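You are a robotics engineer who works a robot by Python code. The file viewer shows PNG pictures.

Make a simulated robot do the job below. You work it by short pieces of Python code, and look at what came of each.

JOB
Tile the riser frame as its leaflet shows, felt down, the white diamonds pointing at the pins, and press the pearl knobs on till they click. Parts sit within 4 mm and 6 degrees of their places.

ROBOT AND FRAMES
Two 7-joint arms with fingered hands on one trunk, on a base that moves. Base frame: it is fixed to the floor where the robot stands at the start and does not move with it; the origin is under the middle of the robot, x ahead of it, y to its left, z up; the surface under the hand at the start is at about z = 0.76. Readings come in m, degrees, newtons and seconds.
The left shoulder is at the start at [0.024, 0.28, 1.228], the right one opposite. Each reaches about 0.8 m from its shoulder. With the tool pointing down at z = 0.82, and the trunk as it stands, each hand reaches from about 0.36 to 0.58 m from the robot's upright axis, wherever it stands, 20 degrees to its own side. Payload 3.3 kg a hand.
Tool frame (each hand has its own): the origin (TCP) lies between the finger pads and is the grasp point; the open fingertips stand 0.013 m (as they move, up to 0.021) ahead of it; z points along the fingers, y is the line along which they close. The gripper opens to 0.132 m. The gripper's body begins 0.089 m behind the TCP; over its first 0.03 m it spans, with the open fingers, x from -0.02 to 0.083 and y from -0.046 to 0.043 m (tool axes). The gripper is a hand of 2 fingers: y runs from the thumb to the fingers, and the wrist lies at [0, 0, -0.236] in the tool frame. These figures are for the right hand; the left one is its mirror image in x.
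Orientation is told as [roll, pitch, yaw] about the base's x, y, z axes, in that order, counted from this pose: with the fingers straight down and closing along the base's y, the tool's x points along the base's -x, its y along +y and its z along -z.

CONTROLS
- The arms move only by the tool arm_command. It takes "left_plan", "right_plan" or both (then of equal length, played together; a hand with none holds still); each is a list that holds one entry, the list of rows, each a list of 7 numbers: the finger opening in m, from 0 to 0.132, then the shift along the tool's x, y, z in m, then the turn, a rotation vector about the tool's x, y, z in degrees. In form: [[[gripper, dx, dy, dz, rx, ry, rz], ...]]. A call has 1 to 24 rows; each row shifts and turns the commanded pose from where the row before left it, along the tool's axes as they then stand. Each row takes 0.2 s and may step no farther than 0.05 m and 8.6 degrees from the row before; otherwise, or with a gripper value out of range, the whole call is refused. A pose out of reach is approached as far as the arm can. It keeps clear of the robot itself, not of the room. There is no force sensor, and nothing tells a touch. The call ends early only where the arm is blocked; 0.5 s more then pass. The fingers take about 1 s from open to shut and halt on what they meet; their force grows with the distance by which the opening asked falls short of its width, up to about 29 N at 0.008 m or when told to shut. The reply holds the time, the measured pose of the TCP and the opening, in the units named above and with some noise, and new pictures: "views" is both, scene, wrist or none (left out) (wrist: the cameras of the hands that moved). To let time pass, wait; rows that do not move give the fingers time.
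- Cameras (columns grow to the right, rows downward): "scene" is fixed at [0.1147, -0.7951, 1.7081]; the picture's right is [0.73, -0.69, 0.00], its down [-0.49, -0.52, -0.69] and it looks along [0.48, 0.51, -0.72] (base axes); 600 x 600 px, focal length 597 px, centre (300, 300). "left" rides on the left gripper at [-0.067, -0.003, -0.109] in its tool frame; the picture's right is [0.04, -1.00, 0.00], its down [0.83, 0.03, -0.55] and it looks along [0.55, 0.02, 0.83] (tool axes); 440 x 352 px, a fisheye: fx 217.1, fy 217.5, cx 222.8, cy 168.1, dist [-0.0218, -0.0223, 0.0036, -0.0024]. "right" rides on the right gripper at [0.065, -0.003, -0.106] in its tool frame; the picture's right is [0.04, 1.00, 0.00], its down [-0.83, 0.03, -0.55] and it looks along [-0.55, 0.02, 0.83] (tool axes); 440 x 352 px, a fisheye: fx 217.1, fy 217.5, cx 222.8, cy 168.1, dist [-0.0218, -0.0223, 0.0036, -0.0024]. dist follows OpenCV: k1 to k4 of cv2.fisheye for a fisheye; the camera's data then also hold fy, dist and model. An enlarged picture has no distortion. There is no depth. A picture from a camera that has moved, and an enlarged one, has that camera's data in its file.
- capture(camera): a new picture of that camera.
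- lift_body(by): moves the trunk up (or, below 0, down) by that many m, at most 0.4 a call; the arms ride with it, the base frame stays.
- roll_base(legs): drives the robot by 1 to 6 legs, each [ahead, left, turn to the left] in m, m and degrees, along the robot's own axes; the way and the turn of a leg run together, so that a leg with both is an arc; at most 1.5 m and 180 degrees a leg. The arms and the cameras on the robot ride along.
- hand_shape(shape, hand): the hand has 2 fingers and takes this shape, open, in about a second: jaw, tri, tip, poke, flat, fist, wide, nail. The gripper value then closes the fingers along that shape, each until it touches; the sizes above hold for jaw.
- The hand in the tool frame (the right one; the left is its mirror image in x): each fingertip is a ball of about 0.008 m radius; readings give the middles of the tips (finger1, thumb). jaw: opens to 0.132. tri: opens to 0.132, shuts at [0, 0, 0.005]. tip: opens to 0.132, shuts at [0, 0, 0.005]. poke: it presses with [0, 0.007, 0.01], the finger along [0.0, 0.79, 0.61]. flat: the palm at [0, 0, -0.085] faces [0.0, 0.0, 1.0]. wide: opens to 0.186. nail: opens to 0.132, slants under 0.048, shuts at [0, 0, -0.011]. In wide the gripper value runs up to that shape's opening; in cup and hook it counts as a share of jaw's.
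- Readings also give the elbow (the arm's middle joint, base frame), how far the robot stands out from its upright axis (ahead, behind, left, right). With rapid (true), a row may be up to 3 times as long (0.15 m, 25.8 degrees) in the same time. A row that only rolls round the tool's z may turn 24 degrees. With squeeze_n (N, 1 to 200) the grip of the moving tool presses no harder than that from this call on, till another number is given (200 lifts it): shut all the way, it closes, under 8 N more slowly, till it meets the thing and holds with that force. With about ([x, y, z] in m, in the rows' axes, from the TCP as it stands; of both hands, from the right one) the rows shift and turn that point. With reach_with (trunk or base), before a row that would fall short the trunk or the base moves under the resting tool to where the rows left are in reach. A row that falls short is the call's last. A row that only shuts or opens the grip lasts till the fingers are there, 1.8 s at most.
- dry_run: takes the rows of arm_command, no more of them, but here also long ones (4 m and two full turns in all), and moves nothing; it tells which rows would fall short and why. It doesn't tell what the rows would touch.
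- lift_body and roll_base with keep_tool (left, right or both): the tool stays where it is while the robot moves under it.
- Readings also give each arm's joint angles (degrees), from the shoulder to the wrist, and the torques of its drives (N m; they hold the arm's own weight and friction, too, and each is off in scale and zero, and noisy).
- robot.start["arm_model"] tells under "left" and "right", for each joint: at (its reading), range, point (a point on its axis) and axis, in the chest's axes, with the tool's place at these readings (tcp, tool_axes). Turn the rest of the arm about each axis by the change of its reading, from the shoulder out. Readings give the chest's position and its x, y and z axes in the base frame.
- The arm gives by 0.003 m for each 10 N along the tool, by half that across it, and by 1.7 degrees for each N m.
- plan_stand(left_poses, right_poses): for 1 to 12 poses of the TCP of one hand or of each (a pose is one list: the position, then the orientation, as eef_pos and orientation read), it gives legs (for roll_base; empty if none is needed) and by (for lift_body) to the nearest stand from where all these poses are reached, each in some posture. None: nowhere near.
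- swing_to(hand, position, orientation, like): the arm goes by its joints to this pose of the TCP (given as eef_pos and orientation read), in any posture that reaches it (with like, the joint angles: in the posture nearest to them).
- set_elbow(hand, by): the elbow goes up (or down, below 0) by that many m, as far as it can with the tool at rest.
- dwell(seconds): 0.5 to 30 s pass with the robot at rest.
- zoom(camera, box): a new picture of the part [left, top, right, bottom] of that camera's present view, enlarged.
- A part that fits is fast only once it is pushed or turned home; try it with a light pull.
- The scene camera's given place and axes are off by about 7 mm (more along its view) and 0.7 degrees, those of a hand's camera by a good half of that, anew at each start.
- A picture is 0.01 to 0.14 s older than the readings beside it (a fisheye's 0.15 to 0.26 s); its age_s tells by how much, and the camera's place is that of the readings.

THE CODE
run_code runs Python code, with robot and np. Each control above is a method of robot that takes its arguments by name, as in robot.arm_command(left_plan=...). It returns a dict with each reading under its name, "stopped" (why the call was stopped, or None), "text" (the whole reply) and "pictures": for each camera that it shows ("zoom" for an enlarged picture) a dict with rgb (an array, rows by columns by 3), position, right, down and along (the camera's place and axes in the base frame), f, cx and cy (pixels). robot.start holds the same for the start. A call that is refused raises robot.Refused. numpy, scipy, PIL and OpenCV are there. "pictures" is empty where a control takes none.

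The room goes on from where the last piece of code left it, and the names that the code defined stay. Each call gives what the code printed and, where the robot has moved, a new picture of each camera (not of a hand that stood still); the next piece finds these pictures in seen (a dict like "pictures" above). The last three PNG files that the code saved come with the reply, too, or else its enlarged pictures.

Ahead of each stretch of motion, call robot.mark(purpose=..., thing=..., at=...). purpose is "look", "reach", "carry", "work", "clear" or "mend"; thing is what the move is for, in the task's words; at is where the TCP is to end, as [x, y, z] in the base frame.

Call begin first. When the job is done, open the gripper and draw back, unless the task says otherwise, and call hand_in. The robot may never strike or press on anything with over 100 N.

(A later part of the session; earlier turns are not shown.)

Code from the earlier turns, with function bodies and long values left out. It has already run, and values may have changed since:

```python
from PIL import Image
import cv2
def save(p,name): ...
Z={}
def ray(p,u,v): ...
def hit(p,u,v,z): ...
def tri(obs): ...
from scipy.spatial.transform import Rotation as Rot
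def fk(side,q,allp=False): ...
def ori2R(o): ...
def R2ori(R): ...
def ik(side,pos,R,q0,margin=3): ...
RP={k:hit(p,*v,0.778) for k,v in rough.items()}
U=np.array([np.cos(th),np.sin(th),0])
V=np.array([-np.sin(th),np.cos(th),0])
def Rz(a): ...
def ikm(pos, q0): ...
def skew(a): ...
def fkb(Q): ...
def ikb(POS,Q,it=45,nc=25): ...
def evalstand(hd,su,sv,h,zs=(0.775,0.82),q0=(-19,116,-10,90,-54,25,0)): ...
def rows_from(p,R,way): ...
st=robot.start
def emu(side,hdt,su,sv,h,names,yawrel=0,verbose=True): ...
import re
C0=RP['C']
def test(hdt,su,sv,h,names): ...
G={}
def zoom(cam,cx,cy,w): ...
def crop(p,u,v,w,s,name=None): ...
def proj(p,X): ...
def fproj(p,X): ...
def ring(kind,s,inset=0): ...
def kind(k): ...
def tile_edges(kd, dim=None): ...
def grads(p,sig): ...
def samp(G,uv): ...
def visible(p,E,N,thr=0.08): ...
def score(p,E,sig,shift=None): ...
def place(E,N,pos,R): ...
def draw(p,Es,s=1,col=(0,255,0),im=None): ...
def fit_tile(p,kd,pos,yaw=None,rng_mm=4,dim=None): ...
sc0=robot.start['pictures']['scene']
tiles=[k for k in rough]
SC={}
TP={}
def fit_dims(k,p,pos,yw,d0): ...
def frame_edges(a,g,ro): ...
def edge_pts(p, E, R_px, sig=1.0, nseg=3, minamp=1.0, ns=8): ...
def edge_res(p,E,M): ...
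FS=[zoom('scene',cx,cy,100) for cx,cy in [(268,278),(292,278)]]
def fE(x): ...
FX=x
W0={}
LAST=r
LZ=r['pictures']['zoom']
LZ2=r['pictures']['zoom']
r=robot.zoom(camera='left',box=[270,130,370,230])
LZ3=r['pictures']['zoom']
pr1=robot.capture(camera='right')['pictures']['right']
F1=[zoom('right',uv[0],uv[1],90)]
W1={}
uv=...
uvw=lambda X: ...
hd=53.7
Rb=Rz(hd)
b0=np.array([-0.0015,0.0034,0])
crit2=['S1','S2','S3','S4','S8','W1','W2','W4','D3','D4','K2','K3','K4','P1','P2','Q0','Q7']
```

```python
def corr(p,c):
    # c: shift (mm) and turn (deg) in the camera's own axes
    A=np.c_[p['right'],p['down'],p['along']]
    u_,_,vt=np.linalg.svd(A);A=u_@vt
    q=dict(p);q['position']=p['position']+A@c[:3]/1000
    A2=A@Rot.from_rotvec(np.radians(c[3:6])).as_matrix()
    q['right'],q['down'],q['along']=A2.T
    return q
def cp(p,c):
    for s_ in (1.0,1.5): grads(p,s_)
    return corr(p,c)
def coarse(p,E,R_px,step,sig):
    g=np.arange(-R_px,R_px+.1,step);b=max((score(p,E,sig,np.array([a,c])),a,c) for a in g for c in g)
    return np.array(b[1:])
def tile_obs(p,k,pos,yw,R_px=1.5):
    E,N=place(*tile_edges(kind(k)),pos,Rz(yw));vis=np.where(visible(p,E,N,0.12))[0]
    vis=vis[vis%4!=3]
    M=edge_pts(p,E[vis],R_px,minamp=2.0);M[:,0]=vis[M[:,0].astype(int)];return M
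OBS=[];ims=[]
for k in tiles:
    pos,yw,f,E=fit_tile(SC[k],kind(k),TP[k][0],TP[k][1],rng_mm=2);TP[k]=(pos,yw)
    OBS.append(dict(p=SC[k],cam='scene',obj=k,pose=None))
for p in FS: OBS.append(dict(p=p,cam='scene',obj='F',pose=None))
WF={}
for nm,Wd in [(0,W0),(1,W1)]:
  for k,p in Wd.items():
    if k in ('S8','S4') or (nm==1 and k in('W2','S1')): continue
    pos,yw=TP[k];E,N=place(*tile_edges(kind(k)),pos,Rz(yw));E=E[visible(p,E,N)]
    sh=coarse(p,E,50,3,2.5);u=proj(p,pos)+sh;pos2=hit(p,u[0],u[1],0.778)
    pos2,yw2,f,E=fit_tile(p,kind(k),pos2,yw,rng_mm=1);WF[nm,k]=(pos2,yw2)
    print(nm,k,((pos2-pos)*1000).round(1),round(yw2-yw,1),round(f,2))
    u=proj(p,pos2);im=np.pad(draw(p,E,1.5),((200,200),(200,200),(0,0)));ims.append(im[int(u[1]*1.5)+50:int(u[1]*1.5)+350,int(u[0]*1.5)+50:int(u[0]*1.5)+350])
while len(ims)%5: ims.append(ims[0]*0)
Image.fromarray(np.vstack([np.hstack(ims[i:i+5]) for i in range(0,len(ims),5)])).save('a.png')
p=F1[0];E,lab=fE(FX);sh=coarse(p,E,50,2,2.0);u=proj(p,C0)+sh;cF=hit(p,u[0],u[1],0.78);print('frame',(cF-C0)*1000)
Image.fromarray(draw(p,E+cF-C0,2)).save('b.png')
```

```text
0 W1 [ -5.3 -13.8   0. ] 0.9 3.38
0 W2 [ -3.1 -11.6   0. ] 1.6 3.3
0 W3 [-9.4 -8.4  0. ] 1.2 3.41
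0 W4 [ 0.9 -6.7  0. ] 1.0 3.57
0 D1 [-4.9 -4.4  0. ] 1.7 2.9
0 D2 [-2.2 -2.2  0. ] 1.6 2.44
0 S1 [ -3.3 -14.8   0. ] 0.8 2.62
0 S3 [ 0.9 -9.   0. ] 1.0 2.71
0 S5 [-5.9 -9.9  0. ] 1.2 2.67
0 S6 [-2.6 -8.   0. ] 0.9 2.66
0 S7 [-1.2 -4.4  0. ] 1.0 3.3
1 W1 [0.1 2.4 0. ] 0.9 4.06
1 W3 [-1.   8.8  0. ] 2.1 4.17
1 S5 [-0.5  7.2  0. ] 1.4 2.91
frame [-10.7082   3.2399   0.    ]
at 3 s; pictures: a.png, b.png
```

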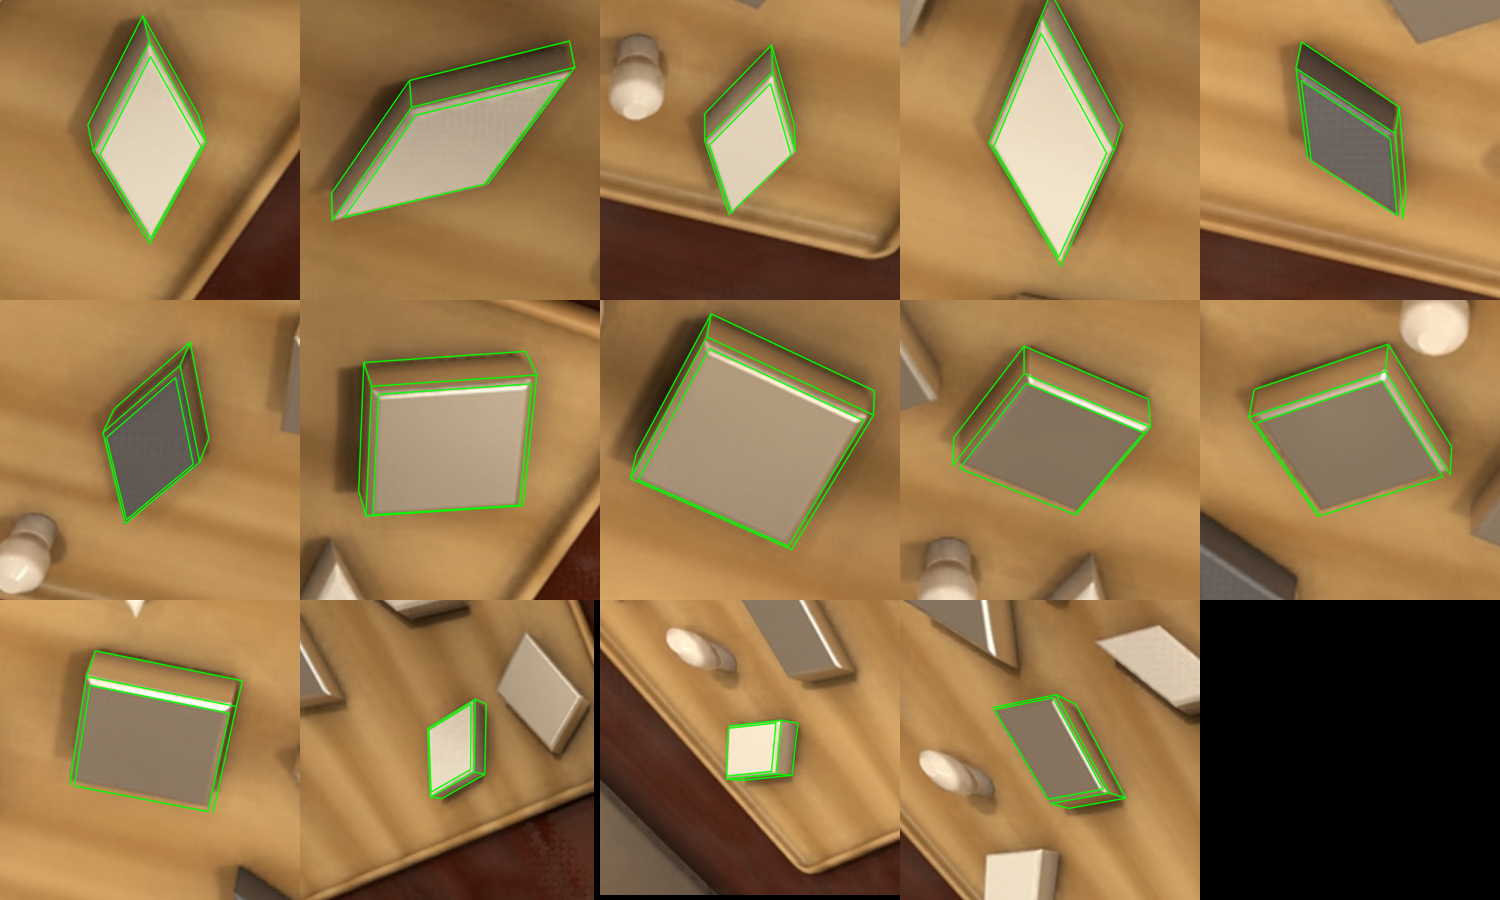

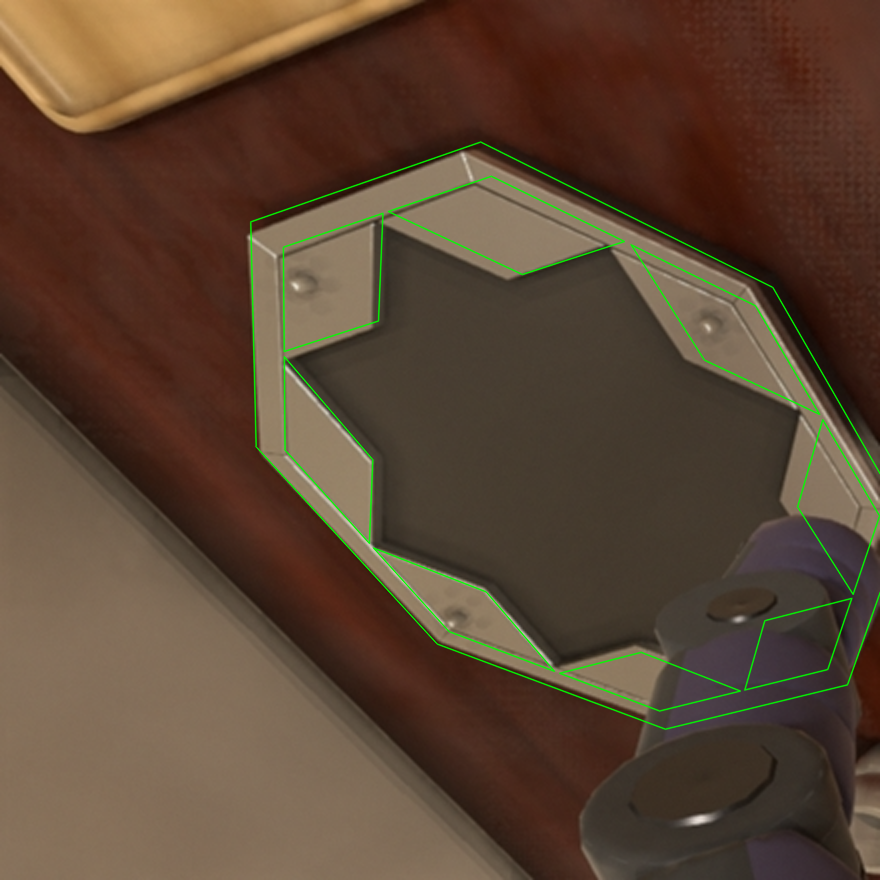

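```python
for (nm,k),(pos,yw) in WF.items():
    OBS.append(dict(p=[W0,W1][nm][k],cam='right',obj=k,pose=nm,M=tile_obs([W0,W1][nm][k],k,pos,yw,2.0)))
def frame_obs(p,E,lab,R_px):
    idx=np.where(lab!='out')[0];M=edge_pts(p,E[idx],R_px,minamp=2.0);M[:,0]=idx[M[:,0].astype(int)];return M
for o in OBS:
    if o['cam']=='scene':
        o['M']=frame_obs(o['p'],*fE(FX),3) if o['obj']=='F' else tile_obs(o['p'],o['obj'],*TP[o['obj']])
PAR=dict(scene=np.zeros(6),right=np.zeros(6),zt=np.array([778.]),F=np.array([FX[0],FX[1],780,FX[2]]),Fd=np.array([42.25,0.45,111.0]),dS=np.array([41.3,11.2,1.6,1.5]),dD=np.array([40.8,11.2,1.6,1.5]))
for k in tiles: PAR[k]=np.r_[TP[k][0][:2]*1000,TP[k][1]]
def dimof(P,kd):
    d=P['d'+kd]/1000;return dict(s=d[0],hs=d[1],H=d[1]+d[2],b=d[3])
def obj_edges(P,k):
    if k=='F':
        E,lab=frame_edges(*(P['Fd']/1000));return E@Rz(P['F'][3]).T+P['F'][:3]/1000,lab
    z=P['zt'][0] if len(P[k])==3 else P[k][3]
    return place(*tile_edges(kind(k),dimof(P,kind(k))),np.r_[P[k][:2],z]/1000,Rz(P[k][2]))
def camof(P,o):
    c=P[o['cam']]
    if o.get('pose') is not None and ('pose',o['pose']) in P: c=c+P['pose',o['pose']]
    return corr(o['p'],c)
from scipy.sparse import lil_matrix
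def BA(P,obs,free,pri,verbose=True,fs=0.5):
    idx={};n=0
    for k in free: idx[k]=slice(n,n+len(P[k]));n+=len(P[k])
    def unpack(x):
        Q=dict(P)
        for k in free: Q[k]=x[idx[k]]
        return Q
    obs=[o for o in obs if len(o['M'])]
    def res_o(Q,o): return edge_res(camof(Q,o),obj_edges(Q,o['obj'])[0],o['M'])*o.get('w',1.0)
    def deps(o):
        d=[o['cam'],('pose',o.get('pose')),o['obj']]+(['Fd'] if o['obj']=='F' else ['zt','d'+kind(o['obj'])])
        return [k for k in d if k in idx]
    x=np.concatenate([P[k] for k in free]).astype(float)
    for it in range(7):
        Q=unpack(x);H=np.zeros((n,n));g=np.zeros(n);rs=[]
        for o in obs:
            r0=res_o(Q,o);rs.append(r0);cols=[];J=[]
            for k in deps(o):
                for j in range(len(Q[k])):
                    Q2=dict(Q);v=Q[k].copy();v[j]+=1e-3;Q2[k]=v;J.append((res_o(Q2,o)-r0)/1e-3);cols.append(idx[k].start+j)
            J=np.array(J).T;w=1/(1+(r0/(fs if it>1 else fs*30))**2)/0.8**2
            H[np.ix_(cols,cols)]+=J.T@(J*w[:,None]);g[cols]+=J.T@(w*r0)
        for k,(mu,sg) in pri.items():
            if k in idx:
                ii=np.arange(n)[idx[k]];H[ii,ii]+=1/np.array(sg)**2;g[ii]+=(x[ii]-mu)/np.array(sg)**2
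        H+=1e-6*np.eye(n);x=x-np.linalg.solve(H,g)
    Q=unpack(x);sd=np.sqrt(np.diag(np.linalg.inv(H)))
    if verbose:
        for k in free:
            if k not in tiles: print(k,Q[k].round(2),'+-',sd[idx[k]].round(2))
        print('median res',[round(float(np.median(abs(r))),2) for r in rs])
    return Q
PRI=dict(scene=(0,[5,5,9,.5,.5,.5]),right=(0,[3,3,3,.3,.3,.3]),Fd=(np.array([42.2,0.45,111]),[2,0.02,5]),dS=(np.array([41.3,11.2,1.6,1.5]),[1,1,.3,.3]),dD=(np.array([40.8,11.2,1.6,1.5]),[1,1,.3,.3]))
for i in (0,1): PAR['pose',i]=np.zeros(6);PRI['pose',i]=(0,[.5,.5,.5,.1,.1,.1])
PAR=BA(PAR,OBS,list(PAR),PRI)
# frame in the wrist picture
def refresh(P,o,R_px):
    q=cp(o['p'],P[o['cam']]+(P['pose',o['pose']] if o.get('pose') is not None else 0));E,N=obj_edges(P,o['obj'])
    if o['obj']=='F': o['M']=frame_obs(q,E,N,R_px)
    else:
        vis=np.where(visible(q,E,N,0.12))[0];vis=vis[vis%4!=3];M=edge_pts(q,E[vis],R_px,minamp=2.0);M[:,0]=vis[M[:,0].astype(int)];o['M']=M
o=dict(p=F1[0],cam='right',obj='F',pose=1);OBS.append(o)
Image.fromarray(draw(camof(PAR,o),obj_edges(PAR,'F')[0],2)).save('b.png')
```

```text
scene [ 6.37  7.12  2.43 -0.03  0.04 -0.99] +- [3.4  2.58 4.81 0.05 0.15 0.16]
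right [ 1.75 -2.45 -4.   -0.2  -0.12  0.02] +- [1.98 1.98 2.54 0.11 0.14 0.18]
zt [766.34] +- [3.64]
F [750.52 -62.98 772.41   4.42] +- [20.65 24.57 30.47  0.22]
Fd [ 42.23   0.45 110.93] +- [1.38 0.02 3.61]
dS [41.59 11.32  1.56  1.42] +- [0.24 0.15 0.11 0.05]
dD [41.23 11.11  1.75  1.22] +- [0.24 0.15 0.1  0.06]
('pose', 0) [ 0.17 -0.12  0.02 -0.03  0.11 -0.  ] +- [0.49 0.49 0.49 0.09 0.08 0.09]
('pose', 1) [-0.12  0.05 -0.13  0.01 -0.12  0.  ] +- [0.49 0.49 0.49 0.1  0.08 0.09]
median res [0.29, 0.26, 0.21, 0.29, 0.77, 0.4, 0.67, 0.47, 0.22, 0.13, 0.16, 0.25, 0.55, 0.47, 0.21, 0.51, 0.15, 0.14, 0.18, 0.22, 0.19, 0.2, 0.74, 0.56, 0.51, 1.37, 0.47, 0.61, 0.32, 0.19, 0.49, 0.16]
at 3 s; pictures: b.png
```

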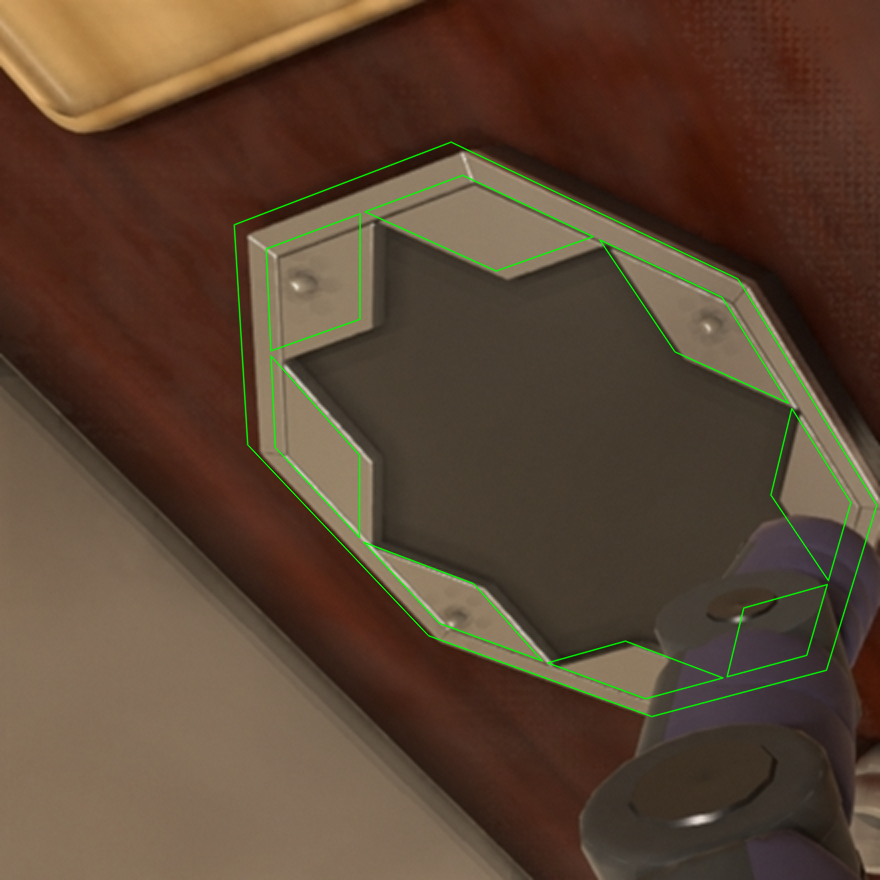

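```python
cs=corr(sc0,PAR['scene'])['position']*1000;best=[]
for s_ in np.arange(0.98,1.02,0.0005):
    P=dict(PAR);P['F']=np.r_[cs+(PAR['F'][:3]-cs)*s_,PAR['F'][3]];P['Fd']=PAR['Fd']*s_
    q=cp(o['p'],P['right']+P['pose',1]);E,lab=obj_edges(P,'F')
    best.append(max((score(q,E[lab!='out'],1.5,np.array([a,b])),s_,a,b) for a in range(-4,5,2) for b in range(-4,5,2)))
b=max(best);print(b);s_=b[1];PAR['F']=np.r_[cs+(PAR['F'][:3]-cs)*s_,PAR['F'][3]];PAR['Fd']=PAR['Fd']*s_
for R_ in [5,3,2]:
    refresh(PAR,o,R_);PAR=BA(PAR,OBS,list(PAR),PRI,verbose=False)
for oo in OBS: refresh(PAR,oo,2)
PAR=BA(PAR,OBS,list(PAR),PRI)
Image.fromarray(draw(camof(PAR,o),obj_edges(PAR,'F')[0],2)).save('b.png')
for k in tiles: print(k,PAR[k].round(1),(PAR[k][:2]-RP[k][:2]*1000).round(1))
```

```text
(np.float64(4.641147842793648), np.float64(1.0014999999999976), 4, 2)
scene [ 6.95  6.94  1.56 -0.02 -0.01 -1.05] +- [3.37 2.54 4.72 0.05 0.15 0.15]
right [ 1.67 -3.31 -4.44 -0.32 -0.13 -0.01] +- [1.92 1.95 2.52 0.09 0.14 0.18]
zt [766.7] +- [3.55]
F [752.62 -59.72 769.39   4.52] +- [3.78 2.79 3.56 0.21]
Fd [ 42.41   0.45 111.46] +- [0.22 0.02 0.59]
dS [41.5  11.25  1.55  1.4 ] +- [0.23 0.14 0.1  0.05]
dD [41.25 10.99  1.7   1.02] +- [0.23 0.14 0.1  0.05]
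('pose', 0) [ 0.19 -0.13 -0.01 -0.02  0.12 -0.05] +- [0.49 0.49 0.47 0.08 0.08 0.08]
('pose', 1) [-0.15  0.04 -0.11 -0.02 -0.14  0.05] +- [0.49 0.49 0.47 0.08 0.08 0.08]
median res [0.27, 0.21, 0.2, 0.25, 0.33, 0.55, 0.63, 0.59, 0.27, 0.17, 0.37, 0.28, 0.26, 0.29, 0.22, 0.99, 0.11, 0.11, 0.17, 0.26, 0.36, 0.17, 0.73, 0.44, 0.44, 0.62, 0.3, 0.25, 0.23, 0.14, 0.42, 0.23, 0.34]
S1 [ 491.7 -192.4    6.7] [ 3.7 -9.1]
S2 [ 446.9 -275.9   73.9] [  4.2 -10.2]
S3 [ 453.  -356.1   63.7] [  5.7 -10.4]
S4 [ 430.4 -474.8   63.9] [  8. -10.]
S5 [ 619.3 -301.3   62.5] [ 7.8 -6.3]
S6 [ 592.1 -363.5   25.6] [ 7.9 -7.9]
S7 [ 571.5 -433.3   76.5] [ 8.7 -7.7]
S8 [ 509.6 -569.1   62.8] [ 10.8 -10.8]
W1 [ 570.1 -210.4    8.5] [ 5.9 -5.9]
W2 [ 521.9 -276.8  131.3] [ 6.1 -7.5]
W3 [ 716.4 -291.2  171.7] [ 9.3 -4.7]
W4 [ 486.9 -431.3   -1.9] [10.1 -7.9]
D1 [ 666.9 -397.1   23.2] [11.1 -3.4]
D2 [ 596.5 -501.4  157.3] [11.4 -6.3]
D3 [ 578.8 -604.3  105.8] [13.1 -7.7]
D4 [ 429.9 -544.3    3. ] [10.8 -8.9]
at 3 s; pictures: b.png
```

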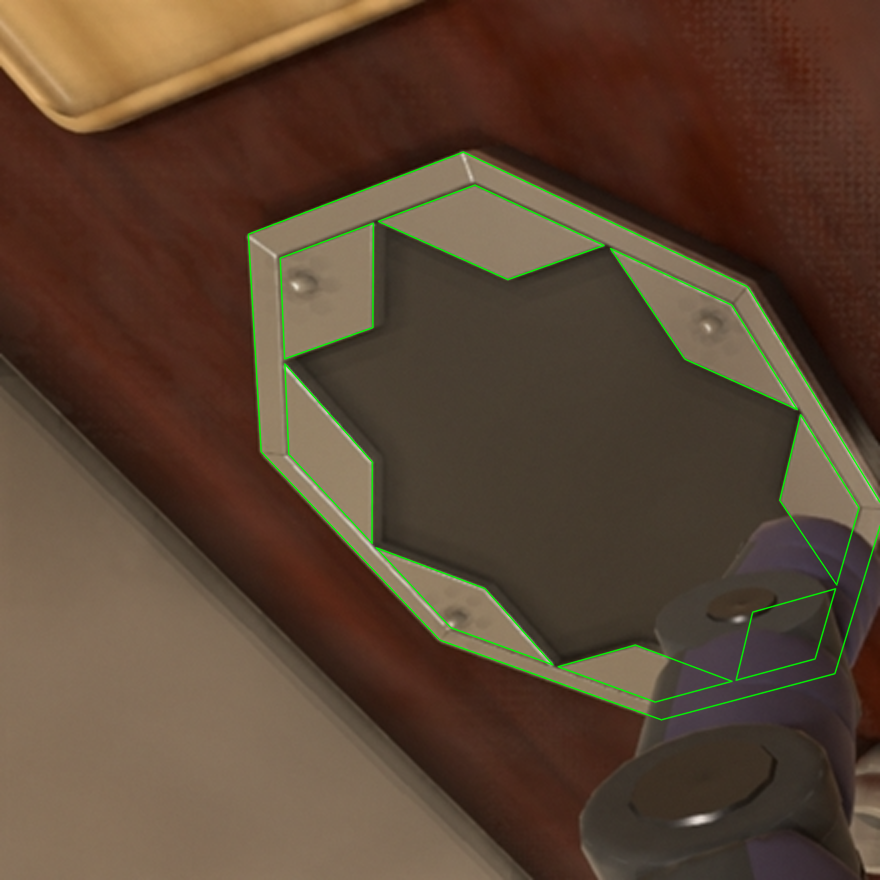

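```python
def upd_RP():
    global C0
    for k in tiles: RP[k]=np.r_[PAR[k][:2],PAR['zt'][0]]/1000
    C0=RP['C']=PAR['F'][:3]/1000;a=PAR['Fd'][0]/1000
    for i in range(8):
        RP['Q%d'%i]=C0+Rz(PAR['F'][3]+22.5+45*i)@[1.7071*a,0,0]
        RP['R%d'%i]=C0+Rz(PAR['F'][3]+45*i)@[0.9239*a,0,0]
    q=corr(Z['tray'],PAR['scene'])
    for k,v in dict(K1=(325,122),K2=(225,208),K3=(162,332),K4=(480,291)).items(): RP[k]=hit(q,*v,PAR['zt'][0]/1000+0.014)
    q=corr(Z['frame'],PAR['scene'])
    for k,v in dict(P1=(140,165),P2=(444,160),P3=(460,376),P4=(133,381)).items(): RP[k]=hit(q,*v,C0[2]+0.009)
upd_RP()
def test(hdt,su,sv,h,names,zl=0.765,msg=False):
    out={}
    hd=hdt-19.5;Rb=Rz(hd);base=su*U+sv*V-Rb@np.array([0.023,-0.28,0])
    p=np.array(st['right_eef_pos']);R=ori2R(st['right_orientation'])
    for k in names:
        f=lambda k,z: Rb.T@(np.r_[RP[k][:2],z-h]-base)
        Rw=ori2R([0,0,-70]);z0=zl+(0.018 if k[0] in 'KP' else 0.008 if k[0] in 'QR' else 0)
        way=[(0.05,[0.2,-0.55,1.0],ori2R([0,0,-50])),(0.05,f('P4',0.82),Rw),(0.05,f(k,0.81),Rw),(0.05,f(k,z0),Rw),(0.05,f(k,0.81),Rw),(0.05,f('P4',0.82),Rw)]
        r=robot.dry_run(right_plan=[rows_from(p,R,way)])
        m_=re.search(r'fall short: row ([\d, ]+) \((.*)short by ([\d.]+) m',r['text'])
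        out[k]=None if not m_ else (m_.group(1).replace(' ',''),float(m_.group(3)))+((m_.group(2)[:45],) if msg else ())
    return out
crit2=['S1','S2','S3','S4','S8','W2','D3','D4','K3','K4','P1','P2','Q0','Q1','Q7']
for cfg in [(77,0.335,0.0,-0.03),(77,0.335,0.0,-0.06),(77,0.335,0.0,-0.10),(77,0.335,0.0,-0.14),(77,0.335,-0.04,-0.13),(77,0.335,0.02,-0.05)]:
    o=test(*cfg,crit2,msg=True);G[cfg]=o;print(cfg)
    for k,v in o.items():
        if v: print('   ',k,v)
```

```text
(77, 0.335, 0.0, -0.03)
    S8 ('4', 0.01, 'row 4: joint 3 at its end (1 is at the should')
    D3 ('3,4,5,6', 0.061, 'row 3: joint 3 at its end (1 is at the should')
    K4 ('3,4,5', 0.053, 'row 3: joint 3 at its end (1 is at the should')
    P2 ('3,4,5', 0.049, "row 3: the arm can't take that pose from this")
    Q0 ('3', 0.018, "row 3: the arm can't take that pose from this")
    Q7 ('3', 0.018, "row 3: the arm can't take that pose from this")
(77, 0.335, 0.0, -0.06)
    S1 ('5', 0.005, 'row 5: joint 4 at its end (1 is at the should')
    D3 ('3,4,5', 0.046, 'row 3: joint 3 at its end (1 is at the should')
    K4 ('3,4,5', 0.033, 'row 3: joint 3 at its end (1 is at the should')
    P2 ('3,4,5', 0.015, 'row 3: joint 3 at its end (1 is at the should')
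(77, 0.335, 0.0, -0.1)
    S1 ('3,5,6', 0.041, 'row 3: joint 4 at its end (1 is at the should')
    S2 ('3,5,6', 0.061, 'row 3: joint 4 at its end (1 is at the should')
    D3 ('3,4,5', 0.031, 'row 3: joint 3 at its end (1 is at the should')
    K4 ('3,4,5', 0.014, 'row 3: joint 3 at its end (1 is at the should')
    P2 ('3,4,5', 0.008, 'row 3: joint 1 at its end (1 is at the should')
    Q0 ('4', 0.008, 'row 4: joint 1 at its end (1 is at the should')
(77, 0.335, 0.0, -0.14)
    S1 ('3,4,5,6', 0.06, 'row 3: joint 4 at its end (1 is at the should')
    S2 ('3,4,5,6', 0.116, 'row 3: joint 4 at its end (1 is at the should')
    S3 ('3,4,5,6', 0.1, 'row 3: joint 2, 5 at its end (1 is at the sho')
    S4 ('3,4,5,6', 0.2, 'row 3: joint 2, 5 at its end (1 is at the sho')
    D3 ('3,4,5', 0.019, 'row 3: joint 3 at its end (1 is at the should')
    K3 ('3,4,5,6', 0.158, 'row 3: joint 2, 5 at its end (1 is at the sho')
    K4 ('4,5', 0.02, 'row 4: joint 3 at its end (1 is at the should')
(77, 0.335, -0.04, -0.13)
    S1 ('3,4,5,6', 0.047, 'row 3: joint 4 at its end (1 is at the should')
    S2 ('3,4,5,6', 0.108, 'row 3: joint 4 at its end (1 is at the should')
    D3 ('4', 0.007, 'row 4: joint 3 at its end (1 is at the should')
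    P2 ('3,4,5', 0.019, 'row 3: joint 1 at its end (1 is at the should')
    Q0 ('4', 0.018, 'row 4: joint 1 at its end (1 is at the should')
(77, 0.335, 0.02, -0.05)
    S8 ('4', 0.03, 'row 4: joint 3 at its end (1 is at the should')
    D3 ('3,4,5,6', 0.068, 'row 3: joint 3 at its end (1 is at the should')
    K4 ('3,4,5,6', 0.053, 'row 3: joint 3 at its end (1 is at the should')
    P2 ('3,4,5', 0.034, "row 3: the arm can't take that pose from this")
at 3 s; pictures: scene
```

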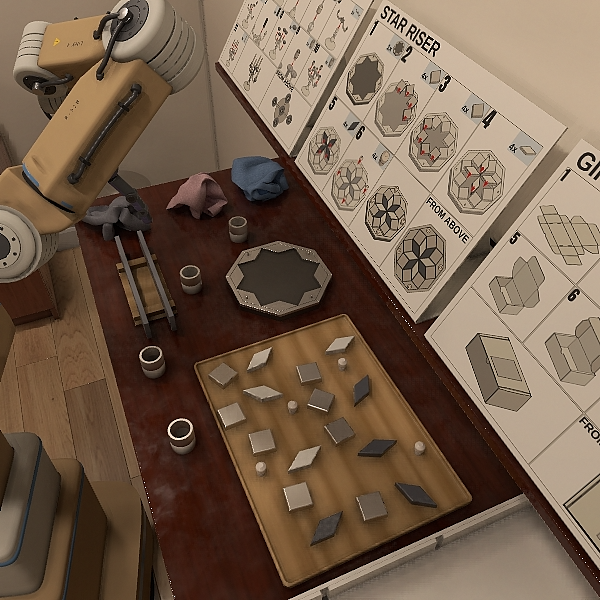

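```python
robot.mark(purpose='reach',thing='first square tile (stand beside the table)',at=[0.50,0.08,1.0])
r=robot.roll_base(legs=[[0.052,-0.048,3.8]]);print(r['stopped'],r['robot x, y, heading'])
r=robot.lift_body(by=-0.045);print(r['stopped'],r['chest position'])
r=robot.hand_shape(shape='nail',hand='right');print(r['text']);LAST=r
r=robot.zoom(camera='left',box=[240,0,350,110]);LZ2=r['pictures']['zoom'];Image.fromarray(cv2.resize(LZ2['rgb'],None,fx=2,fy=2,interpolation=cv2.INTER_CUBIC)).save('b.png')
```

```text
None [0.0723, 0.0148, 57.4]
None [0.0758, 0.0208, 1.1825]
t: 6.2
left_eef_pos: [0.2481, 0.2349, 1.0295]
left_orientation: [0.1, 0.1, 57.3]
left_width: 0.132
left_shape: jaw
left_fingertips: [[0.0005, 0.0737, 0.005], [0.0, -0.0746, 0.0047]]
left_joint angles: [124.4, -14.8, -88.7, 87.2, -83.7, 31.8, -75.9]
left_joint torques: [10.21, 5.52, 3.58, -2.24, 0.07, -0.19, 0.09]
left_elbow: [0.057, 0.3272, 1.3309]
right_eef_pos: [0.498, 0.0823, 1.0023]
right_orientation: [0.1, 0.1, 57.3]
right_width: 0.132
right_shape: nail
right_fingertips: [[0.0004, 0.0743, 0.005], [0.0, -0.0736, 0.0044]]
right_joint angles: [-19.4, 142.2, 28.1, 134.3, -50.8, 29.6, 78.2]
right_joint torques: [7.64, 4.09, 3.03, -2.33, -0.05, 0.09, 0.0]
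right_elbow: [0.519, -0.1133, 1.3973]
trunk travel left (down, up): [-0.464, 0.297]
robot x, y, heading: [0.072, 0.0147, 57.4]
stands out: [0.374, 0.301, 0.342, 0.523]
chest position: [0.0761, 0.021, 1.1825]
chest axes: [[0.5397, 0.8413, -0.0317], [-0.8417, 0.54, 0.0019], [0.0187, 0.0257, 0.9995]]
at 6 s; pictures: scene, right, left, b.png
```

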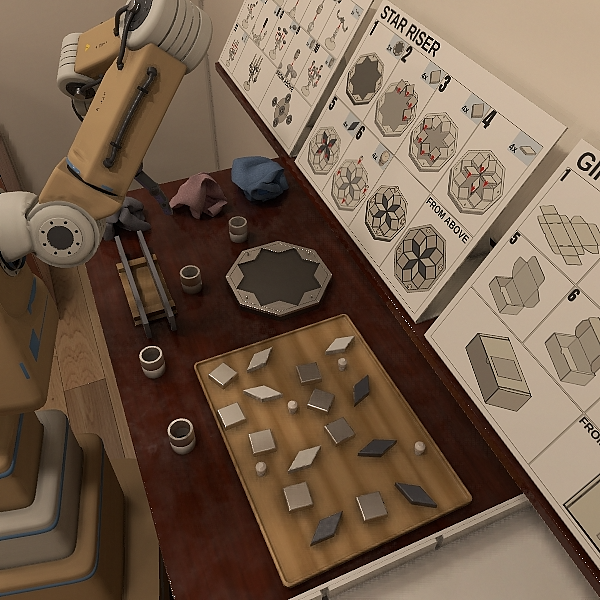

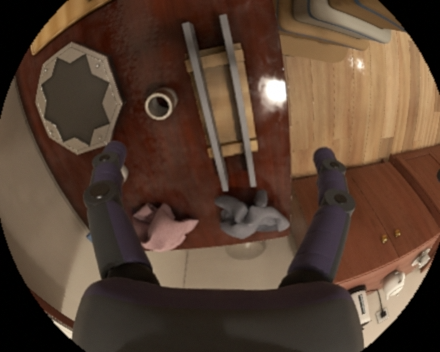

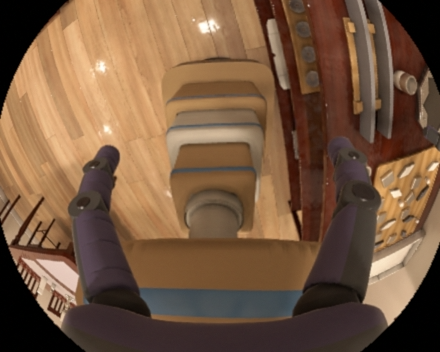

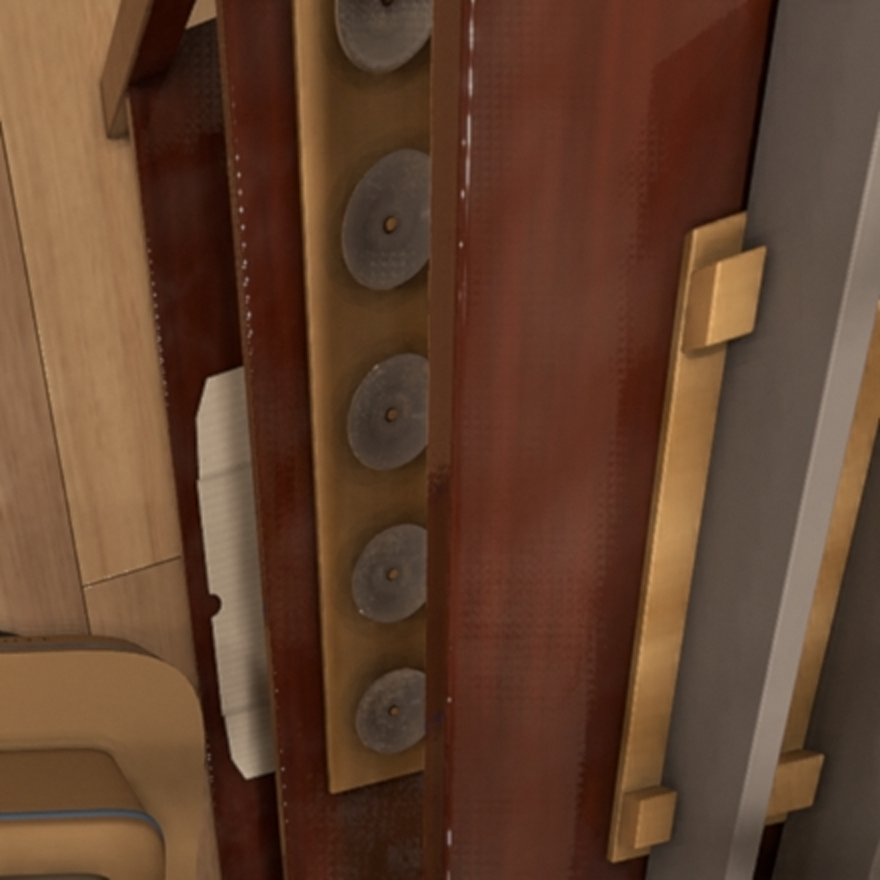

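```python
def wrist_pic(): return robot.capture(camera='right')['pictures']['right']
def wzoom(X,w=74,pw=None,c=None):
    pw=pw or wrist_pic();uv=fproj(corr(pw,PAR['right']),X)[0]
    l=min(max(0,uv[0]-w/2),440-w);t=min(max(0,uv[1]-w/2),352-w)
    return robot.zoom(camera='right',box=[float(l),float(t),float(l+w),float(t+w)])['pictures']['zoom']
NPOSE=[2]
def newpose():
    i=NPOSE[0];NPOSE[0]+=1;PAR['pose',i]=np.zeros(6);PRI['pose',i]=(0,[.5,.5,.5,.1,.1,.1]);return i
def addobs(p,k,pose,cam='right',R0=12):
    o=dict(p=p,cam=cam,obj=k,pose=pose);q=cp(p,PAR[cam]);E,N=obj_edges(PAR,k)
    Ev=E[N!='out'] if k=='F' else E[visible(q,E,N)]
    sh=coarse(q,Ev,R0,1,1.5);q2=dict(q);q2['cx']=q['cx']+sh[0];q2['cy']=q['cy']+sh[1]
    if k=='F': o['M']=frame_obs(q2,E,N,2.5)
    else:
        vis=np.where(visible(q,E,N,0.12))[0];vis=vis[vis%4!=3];M=edge_pts(q2,E[vis],2,minamp=2.0);M[:,0]=vis[M[:,0].astype(int)];o['M']=M
    OBS.append(o);print(k,'shift',sh,len(o['M']));return o
i=newpose();o=addobs(wzoom(C0,115),'F',i)
PAR=BA(PAR,OBS,list(PAR),PRI);upd_RP()
def topview(p,z,x0,x1,y0,y1,s=2000):
    xs=np.arange(x0,x1,1/s);ys=np.arange(y1,y0,-1/s);X,Y=np.meshgrid(xs,ys)
    uv=(proj(p,np.stack([X,Y,np.full_like(X,z)],-1))-0.5).astype(np.float32)
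    return cv2.remap(p['rgb'],uv[...,0],uv[...,1],cv2.INTER_CUBIC)
im=topview(corr(Z['tray'],PAR['scene']),PAR['zt'][0]/1000,0.3,0.82,-0.7,-0.1)
for k in RP:
    if k[0] in 'SWDK': cv2.putText(im,k,(int((RP[k][0]-0.3)*2000)-12,int((-0.1-RP[k][1])*2000)+5),0,0.6,(255,0,0),2)
Image.fromarray(im).save('a.png')
```

```text
F shift [-2. -4.] 72
scene [ 5.26  7.68  3.81 -0.03  0.08 -0.95] +- [3.25 2.53 4.51 0.05 0.14 0.14]
right [ 0.97 -3.27 -4.87 -0.33 -0.18  0.08] +- [1.89 1.93 2.5  0.09 0.13 0.17]
zt [768.85] +- [3.39]
F [750.57 -62.78 771.48   4.37] +- [3.39 2.64 3.38 0.2 ]
Fd [ 42.19   0.45 110.95] +- [0.2  0.02 0.53]
dS [41.32 11.19  1.52  1.4 ] +- [0.21 0.14 0.1  0.05]
dD [41.06 10.94  1.7   1.02] +- [0.22 0.14 0.1  0.05]
('pose', 0) [ 0.23 -0.13  0.03 -0.01  0.11 -0.02] +- [0.49 0.48 0.46 0.08 0.08 0.08]
('pose', 1) [-0.37 -0.46 -0.42  0.12 -0.21  0.12] +- [0.45 0.46 0.45 0.07 0.07 0.07]
('pose', 2) [ 0.17  0.5   0.26 -0.14  0.09 -0.09] +- [0.46 0.47 0.47 0.09 0.08 0.09]
median res [0.27, 0.22, 0.18, 0.25, 0.31, 0.53, 0.57, 0.58, 0.29, 0.16, 0.37, 0.28, 0.25, 0.29, 0.22, 0.98, 0.13, 0.13, 0.15, 0.24, 0.31, 0.15, 0.72, 0.43, 0.43, 0.59, 0.32, 0.26, 0.25, 0.19, 0.36, 0.15, 0.34, 0.4]
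at 6 s; pictures: a.png
```

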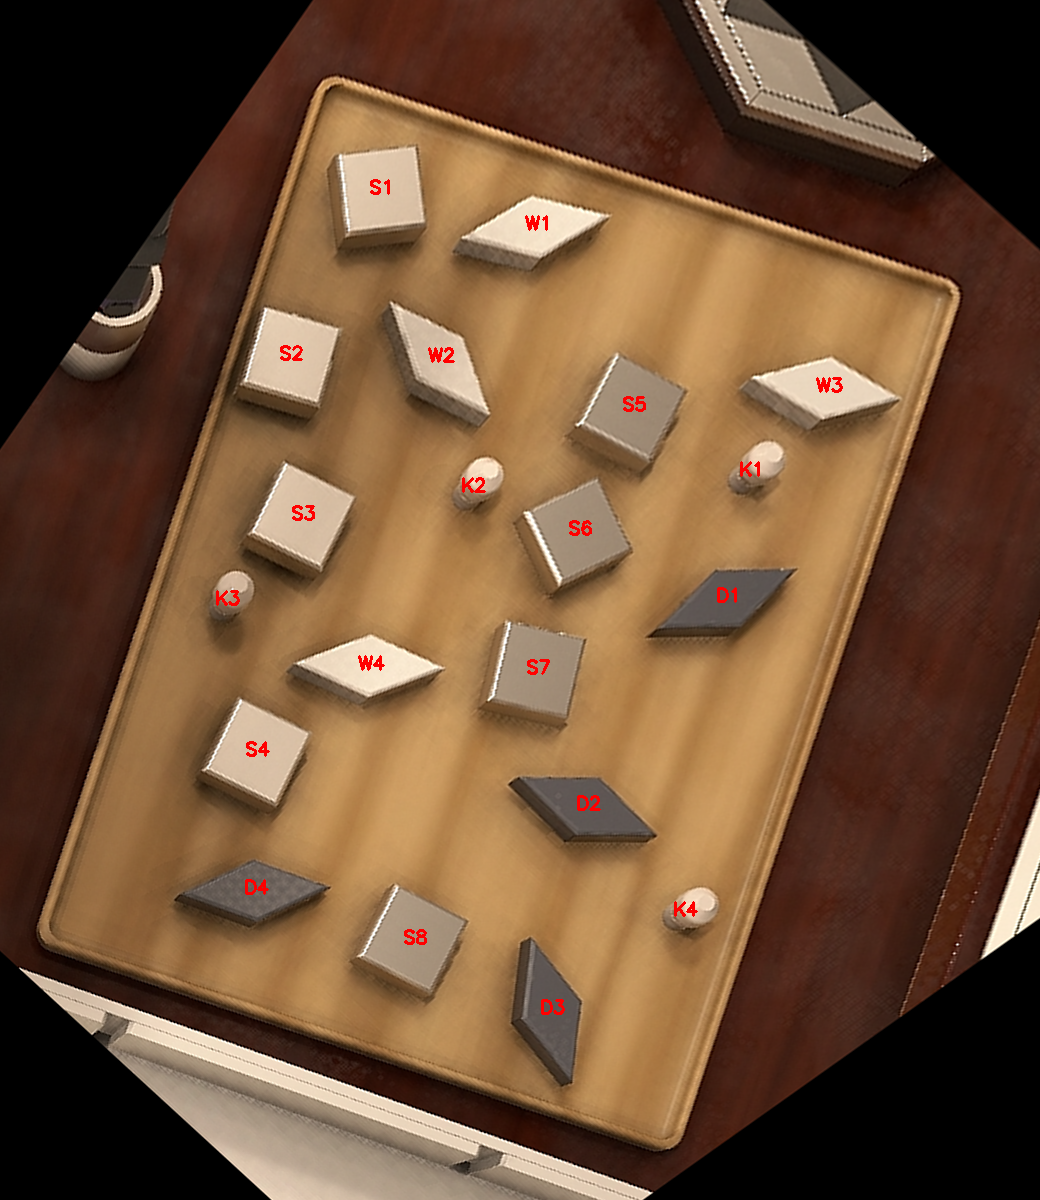

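```python
from scipy.interpolate import PchipInterpolator, CubicSpline
LOG=[]
def cur():
    return np.array(LAST['right_eef_pos']),ori2R(LAST['right_orientation'])
def Ryaw(y): return ori2R([0,0,y])
def path(pts,R1,g0,g1,step=0.045,gspan=(0.0,0.8),rspan=(0.05,0.9),start=None,nmin=1):
    # smooth way from the present pose through pts; turn and grip change on the way
    p0,Ra=start or cur();P=np.vstack([p0]+[np.array(x,float) for x in pts])
    s=np.r_[0,np.cumsum(np.linalg.norm(np.diff(P,axis=0),axis=1)+1e-6)]
    f=PchipInterpolator(s,P);ss=np.linspace(0,s[-1],400);X=f(ss);arc=np.r_[0,np.cumsum(np.linalg.norm(np.diff(X,axis=0),axis=1)+1e-12)];L=arc[-1]
    rv=Rot.from_matrix(Ra.T@R1).as_rotvec()
    for n in range(nmin,25):
        w=np.minimum(1,np.minimum(np.arange(n)+1,np.arange(n)[::-1]+0.8)/2.2);t=np.cumsum(w)/w.sum()
        tr=np.clip((t-rspan[0])/(rspan[1]-rspan[0]),0,1)
        if np.diff(np.r_[0,t]).max()*L<=step and np.diff(np.r_[0,tr]).max()*np.degrees(np.linalg.norm(rv))<=8.4: break
    way=[]
    for ti,ri in zip(t,tr):
        x=f(np.interp(ti*L,arc,ss));g=g0+(g1-g0)*np.clip((ti-gspan[0])/(gspan[1]-gspan[0]),0,1)
        way.append((g,x,Ra@Rot.from_rotvec(rv*ri).as_matrix()))
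    return way
def go(way,dry=True,show=True,**kw):
    global LAST
    rows=rows_from(*cur(),way)
    if dry:
        t=robot.dry_run(right_plan=[rows])['text']
        if 'fall short' in t and 'no row' not in t:
            print('NOT MOVED:',t);return False
    r=robot.arm_command(right_plan=[rows],**kw);LAST=r;LOG.append((way[-1],r))
    p,R=cur()
    if show: print('t',r['t'],'stop',r['stopped'],'pos',p,'err mm',((p-way[-1][1])*1000).round(1),'ori',r['right_orientation'],'w',r['right_width'],'tips',r['right_fingertips'],'q',r['right_joint angles'])
    return True
P=np.r_[RP['S1'][:2],0.803]
way=path([[0.585,-0.03,0.90],[0.56,-0.15,0.825],P],Ryaw(PAR['S1'][2]),0.132,0.052)
print(len(way));print(robot.dry_run(right_plan=[rows_from(*cur(),way)])['text'])
```

```text
11
every row is in reach
right fingertips at the last pose, as now bent (base frame): [[0.481, -0.121, 0.799], [0.497, -0.268, 0.799]]
at 6 s; pictures: scene
```

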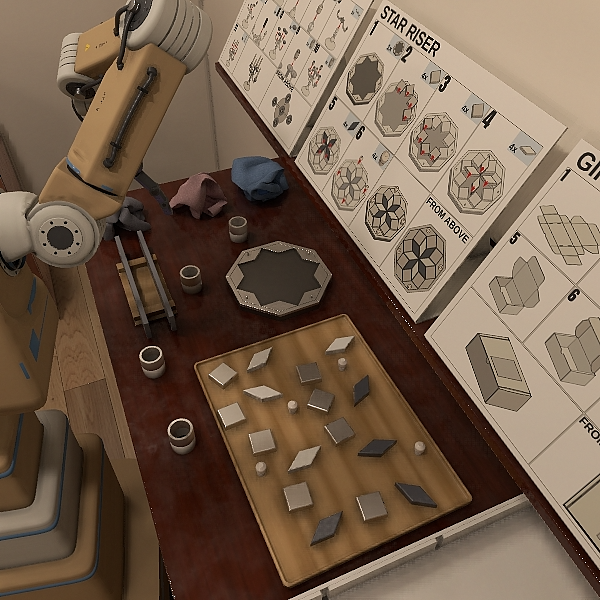

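```python
def tipzooms(w=74):
    p,R=cur();pw=wrist_pic();out=[]
    for t in LAST['right_fingertips']: out.append(wzoom(p+R@np.array(t),w,pw))
    return dict(p=p,R=R,tips=np.array(LAST['right_fingertips']),pics=out)
TZ=[tipzooms()]
P=np.r_[RP['S1'][:2],0.806]
robot.mark(purpose='reach',thing='square tile 1',at=[float(P[0]),float(P[1]),0.772])
way=path([[0.585,-0.03,0.90],[0.56,-0.15,0.828],P],Ryaw(PAR['S1'][2]),0.132,0.052)
go(way)
print(LAST['text'])
p,R=cur();uv=proj(corr(sc0,PAR['scene']),p+[0,0,0.0]);sz=zoom('scene',uv[0],uv[1],100)
Image.fromarray(cv2.resize(sz['rgb'],None,fx=1.5,fy=1.5,interpolation=cv2.INTER_CUBIC)).save('a.png')
wz=wzoom(p,170);Image.fromarray(cv2.resize(wz['rgb'],None,fx=2,fy=2,interpolation=cv2.INTER_CUBIC)).save('b.png')
```

```text
t 7.3 stop stopped in row 4 (left hand): the arm was blocked; the commanded pose is now the measured one pos [0.5323 0.0586 0.9758] err mm [ 41.7 252.8 169.8] ori [0.6, 0.5, 53.0] w 0.0885 tips [[-0.0004, 0.0357, 0.0081], [0.0, -0.0462, 0.0082]] q [-21.8, 131.3, 25.9, 132.8, -59.8, 24.4, 71.7]
t: 7.3
left_eef_pos: [0.2465, 0.2362, 1.0308]
left_orientation: [0.0, 0.1, 57.3]
left_width: 0.132
left_shape: jaw
left_fingertips: [[0.0005, 0.0737, 0.005], [0.0, -0.0746, 0.0047]]
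left_joint angles: [124.5, -14.6, -88.6, 87.2, -83.8, 32.0, -76.0]
left_joint torques: [10.67, 5.0, 3.7, -2.2, 0.13, -0.14, 0.03]
left_elbow: [0.057, 0.3272, 1.3309]
right_eef_pos: [0.5323, 0.0586, 0.9758]
right_orientation: [0.6, 0.5, 53.0]
right_width: 0.0885
right_shape: nail
right_fingertips: [[-0.0004, 0.0357, 0.0081], [0.0, -0.0462, 0.0082]]
right_joint angles: [-21.8, 131.3, 25.9, 132.8, -59.8, 24.4, 71.7]
right_joint torques: [8.04, 5.6, 3.33, -1.88, -0.14, 0.01, -0.01]
right_elbow: [0.5507, -0.1443, 1.3588]
right joints allow a turn about the tool's z of: [100.0, -240.0]
trunk travel left (down, up): [-0.464, 0.297]
robot x, y, heading: [0.0719, 0.0147, 57.4]
stands out: [0.374, 0.301, 0.343, 0.566]
chest position: [0.0756, 0.0221, 1.1825]
chest axes: [[0.5397, 0.8412, -0.0323], [-0.8416, 0.54, 0.0008], [0.0181, 0.0268, 0.9995]]
stopped in row 4 (left hand): the arm was blocked; the commanded pose is now the measured one
at 8 s; pictures: scene, right, a.png, b.png
```

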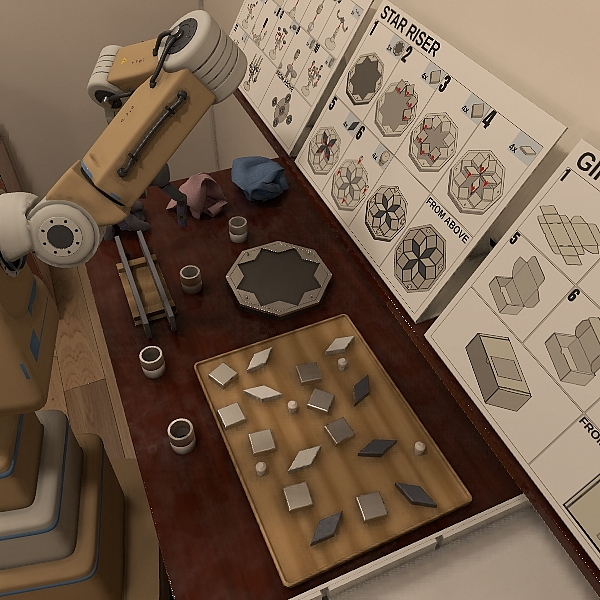

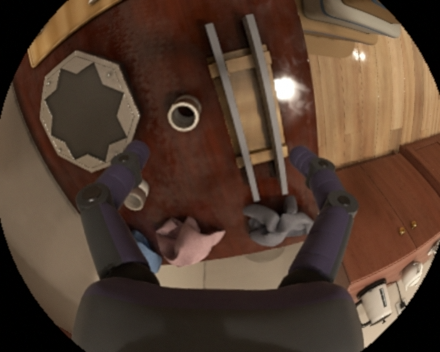

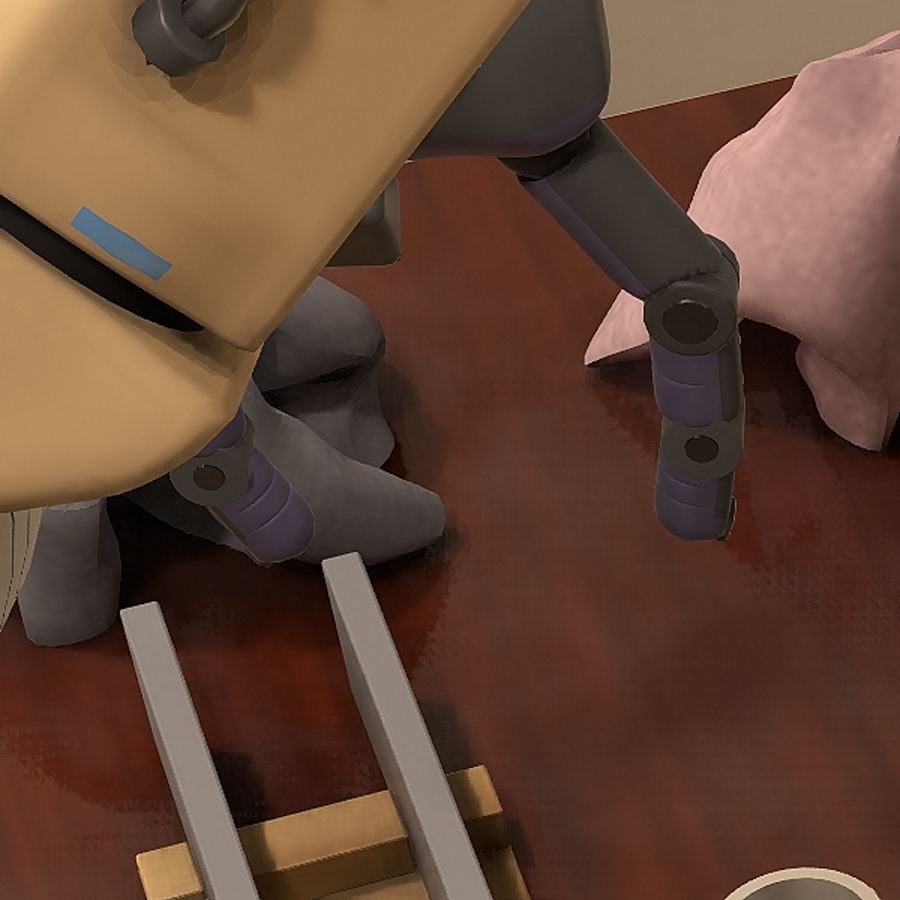

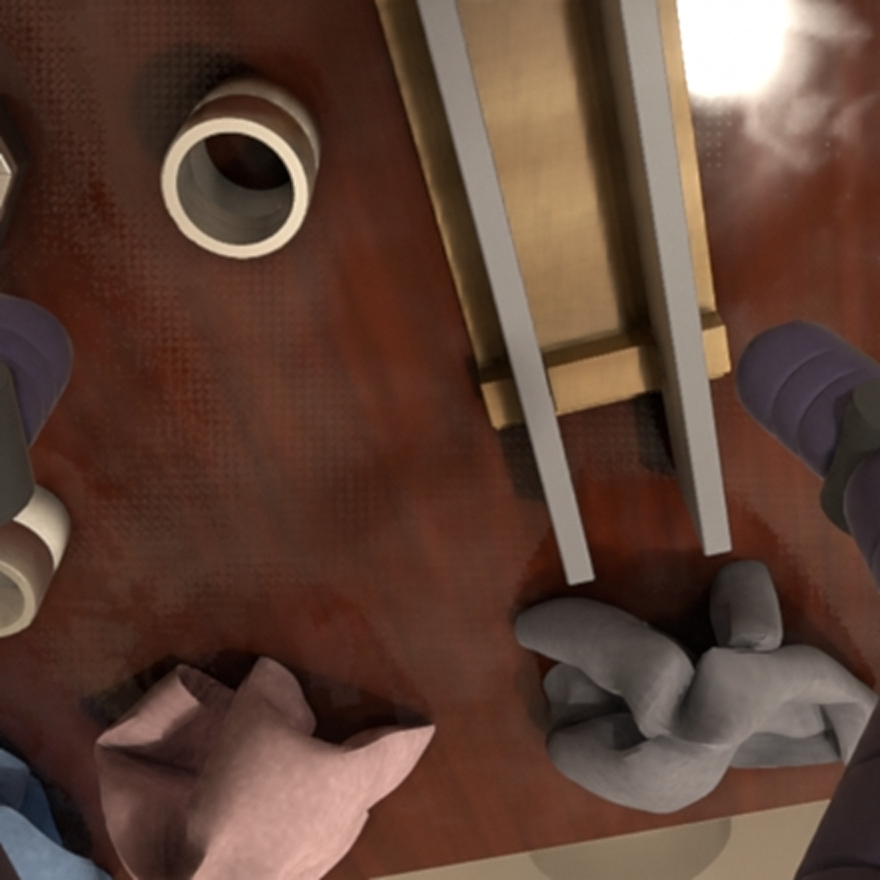

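```python
pl=robot.capture(camera='left')['pictures']['left'];Image.fromarray(cv2.resize(pl['rgb'],None,fx=2,fy=2,interpolation=cv2.INTER_CUBIC)).save('a.png')
r=robot.zoom(camera='left',box=[230,40,320,130]);LZ4=r['pictures']['zoom'];Image.fromarray(cv2.resize(LZ4['rgb'],None,fx=2,fy=2,interpolation=cv2.INTER_CUBIC)).save('b.png')
r=robot.zoom(camera='scene',box=[0,0,300,300]);save(r['pictures']['zoom'],'c.png')
for i,w in enumerate(way): print(i+1,round(w[0],3),w[1],R2ori(w[2]).round(1))
print(robot.dry_run(left_plan=[[[0.132,0,0,0,0,0,0]]])['text'])
for dz in [0.01,-0.01,0.03,-0.03]: print(dz,robot.dry_run(left_plan=[[[0.132,0,0,dz,0,0,0]]])['text'])
```

```text
1 0.127 [0.512  0.0733 0.992 ] [ 0.1  0.1 57.3]
2 0.118 [0.5381 0.0534 0.9709] [ 0.1  0.1 51.8]
3 0.107 [0.5627 0.0278 0.9468] [ 0.1  0.1 45.5]
4 0.097 [ 0.5799 -0.0021  0.9214] [ 0.1  0.1 39.3]
5 0.086 [ 0.5849 -0.0359  0.8957] [ 0.   0.1 33. ]
6 0.076 [ 0.5815 -0.0718  0.8723] [ 0.   0.1 26.7]
7 0.065 [ 0.5742 -0.1083  0.8508] [ 0.   0.  20.5]
8 0.055 [ 0.5625 -0.1445  0.8309] [ 0.   0.  14.2]
9 0.052 [ 0.5356 -0.1732  0.8159] [0. 0. 8.]
10 0.052 [ 0.5049 -0.1885  0.8085] [0.  0.  6.6]
11 0.052 [ 0.4906 -0.1942  0.806 ] [0.  0.  6.6]
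every row is in reach
left fingertips at the last pose, as now bent (base frame): [[0.185, 0.275, 1.027], [0.31, 0.195, 1.027]]
0.01 every row is in reach
left fingertips at the last pose, as now bent (base frame): [[0.185, 0.275, 1.017], [0.31, 0.195, 1.017]]
-0.01 every row is in reach
left fingertips at the last pose, as now bent (base frame): [[0.185, 0.275, 1.037], [0.31, 0.195, 1.037]]
0.03 every row is in reach
left fingertips at the last pose, as now bent (base frame): [[0.185, 0.275, 0.997], [0.31, 0.195, 0.997]]
-0.03 every row is in reach
left fingertips at the last pose, as now bent (base frame): [[0.185, 0.275, 1.057], [0.31, 0.195, 1.057]]
at 8 s; pictures: scene, a.png, b.png, c.png
```

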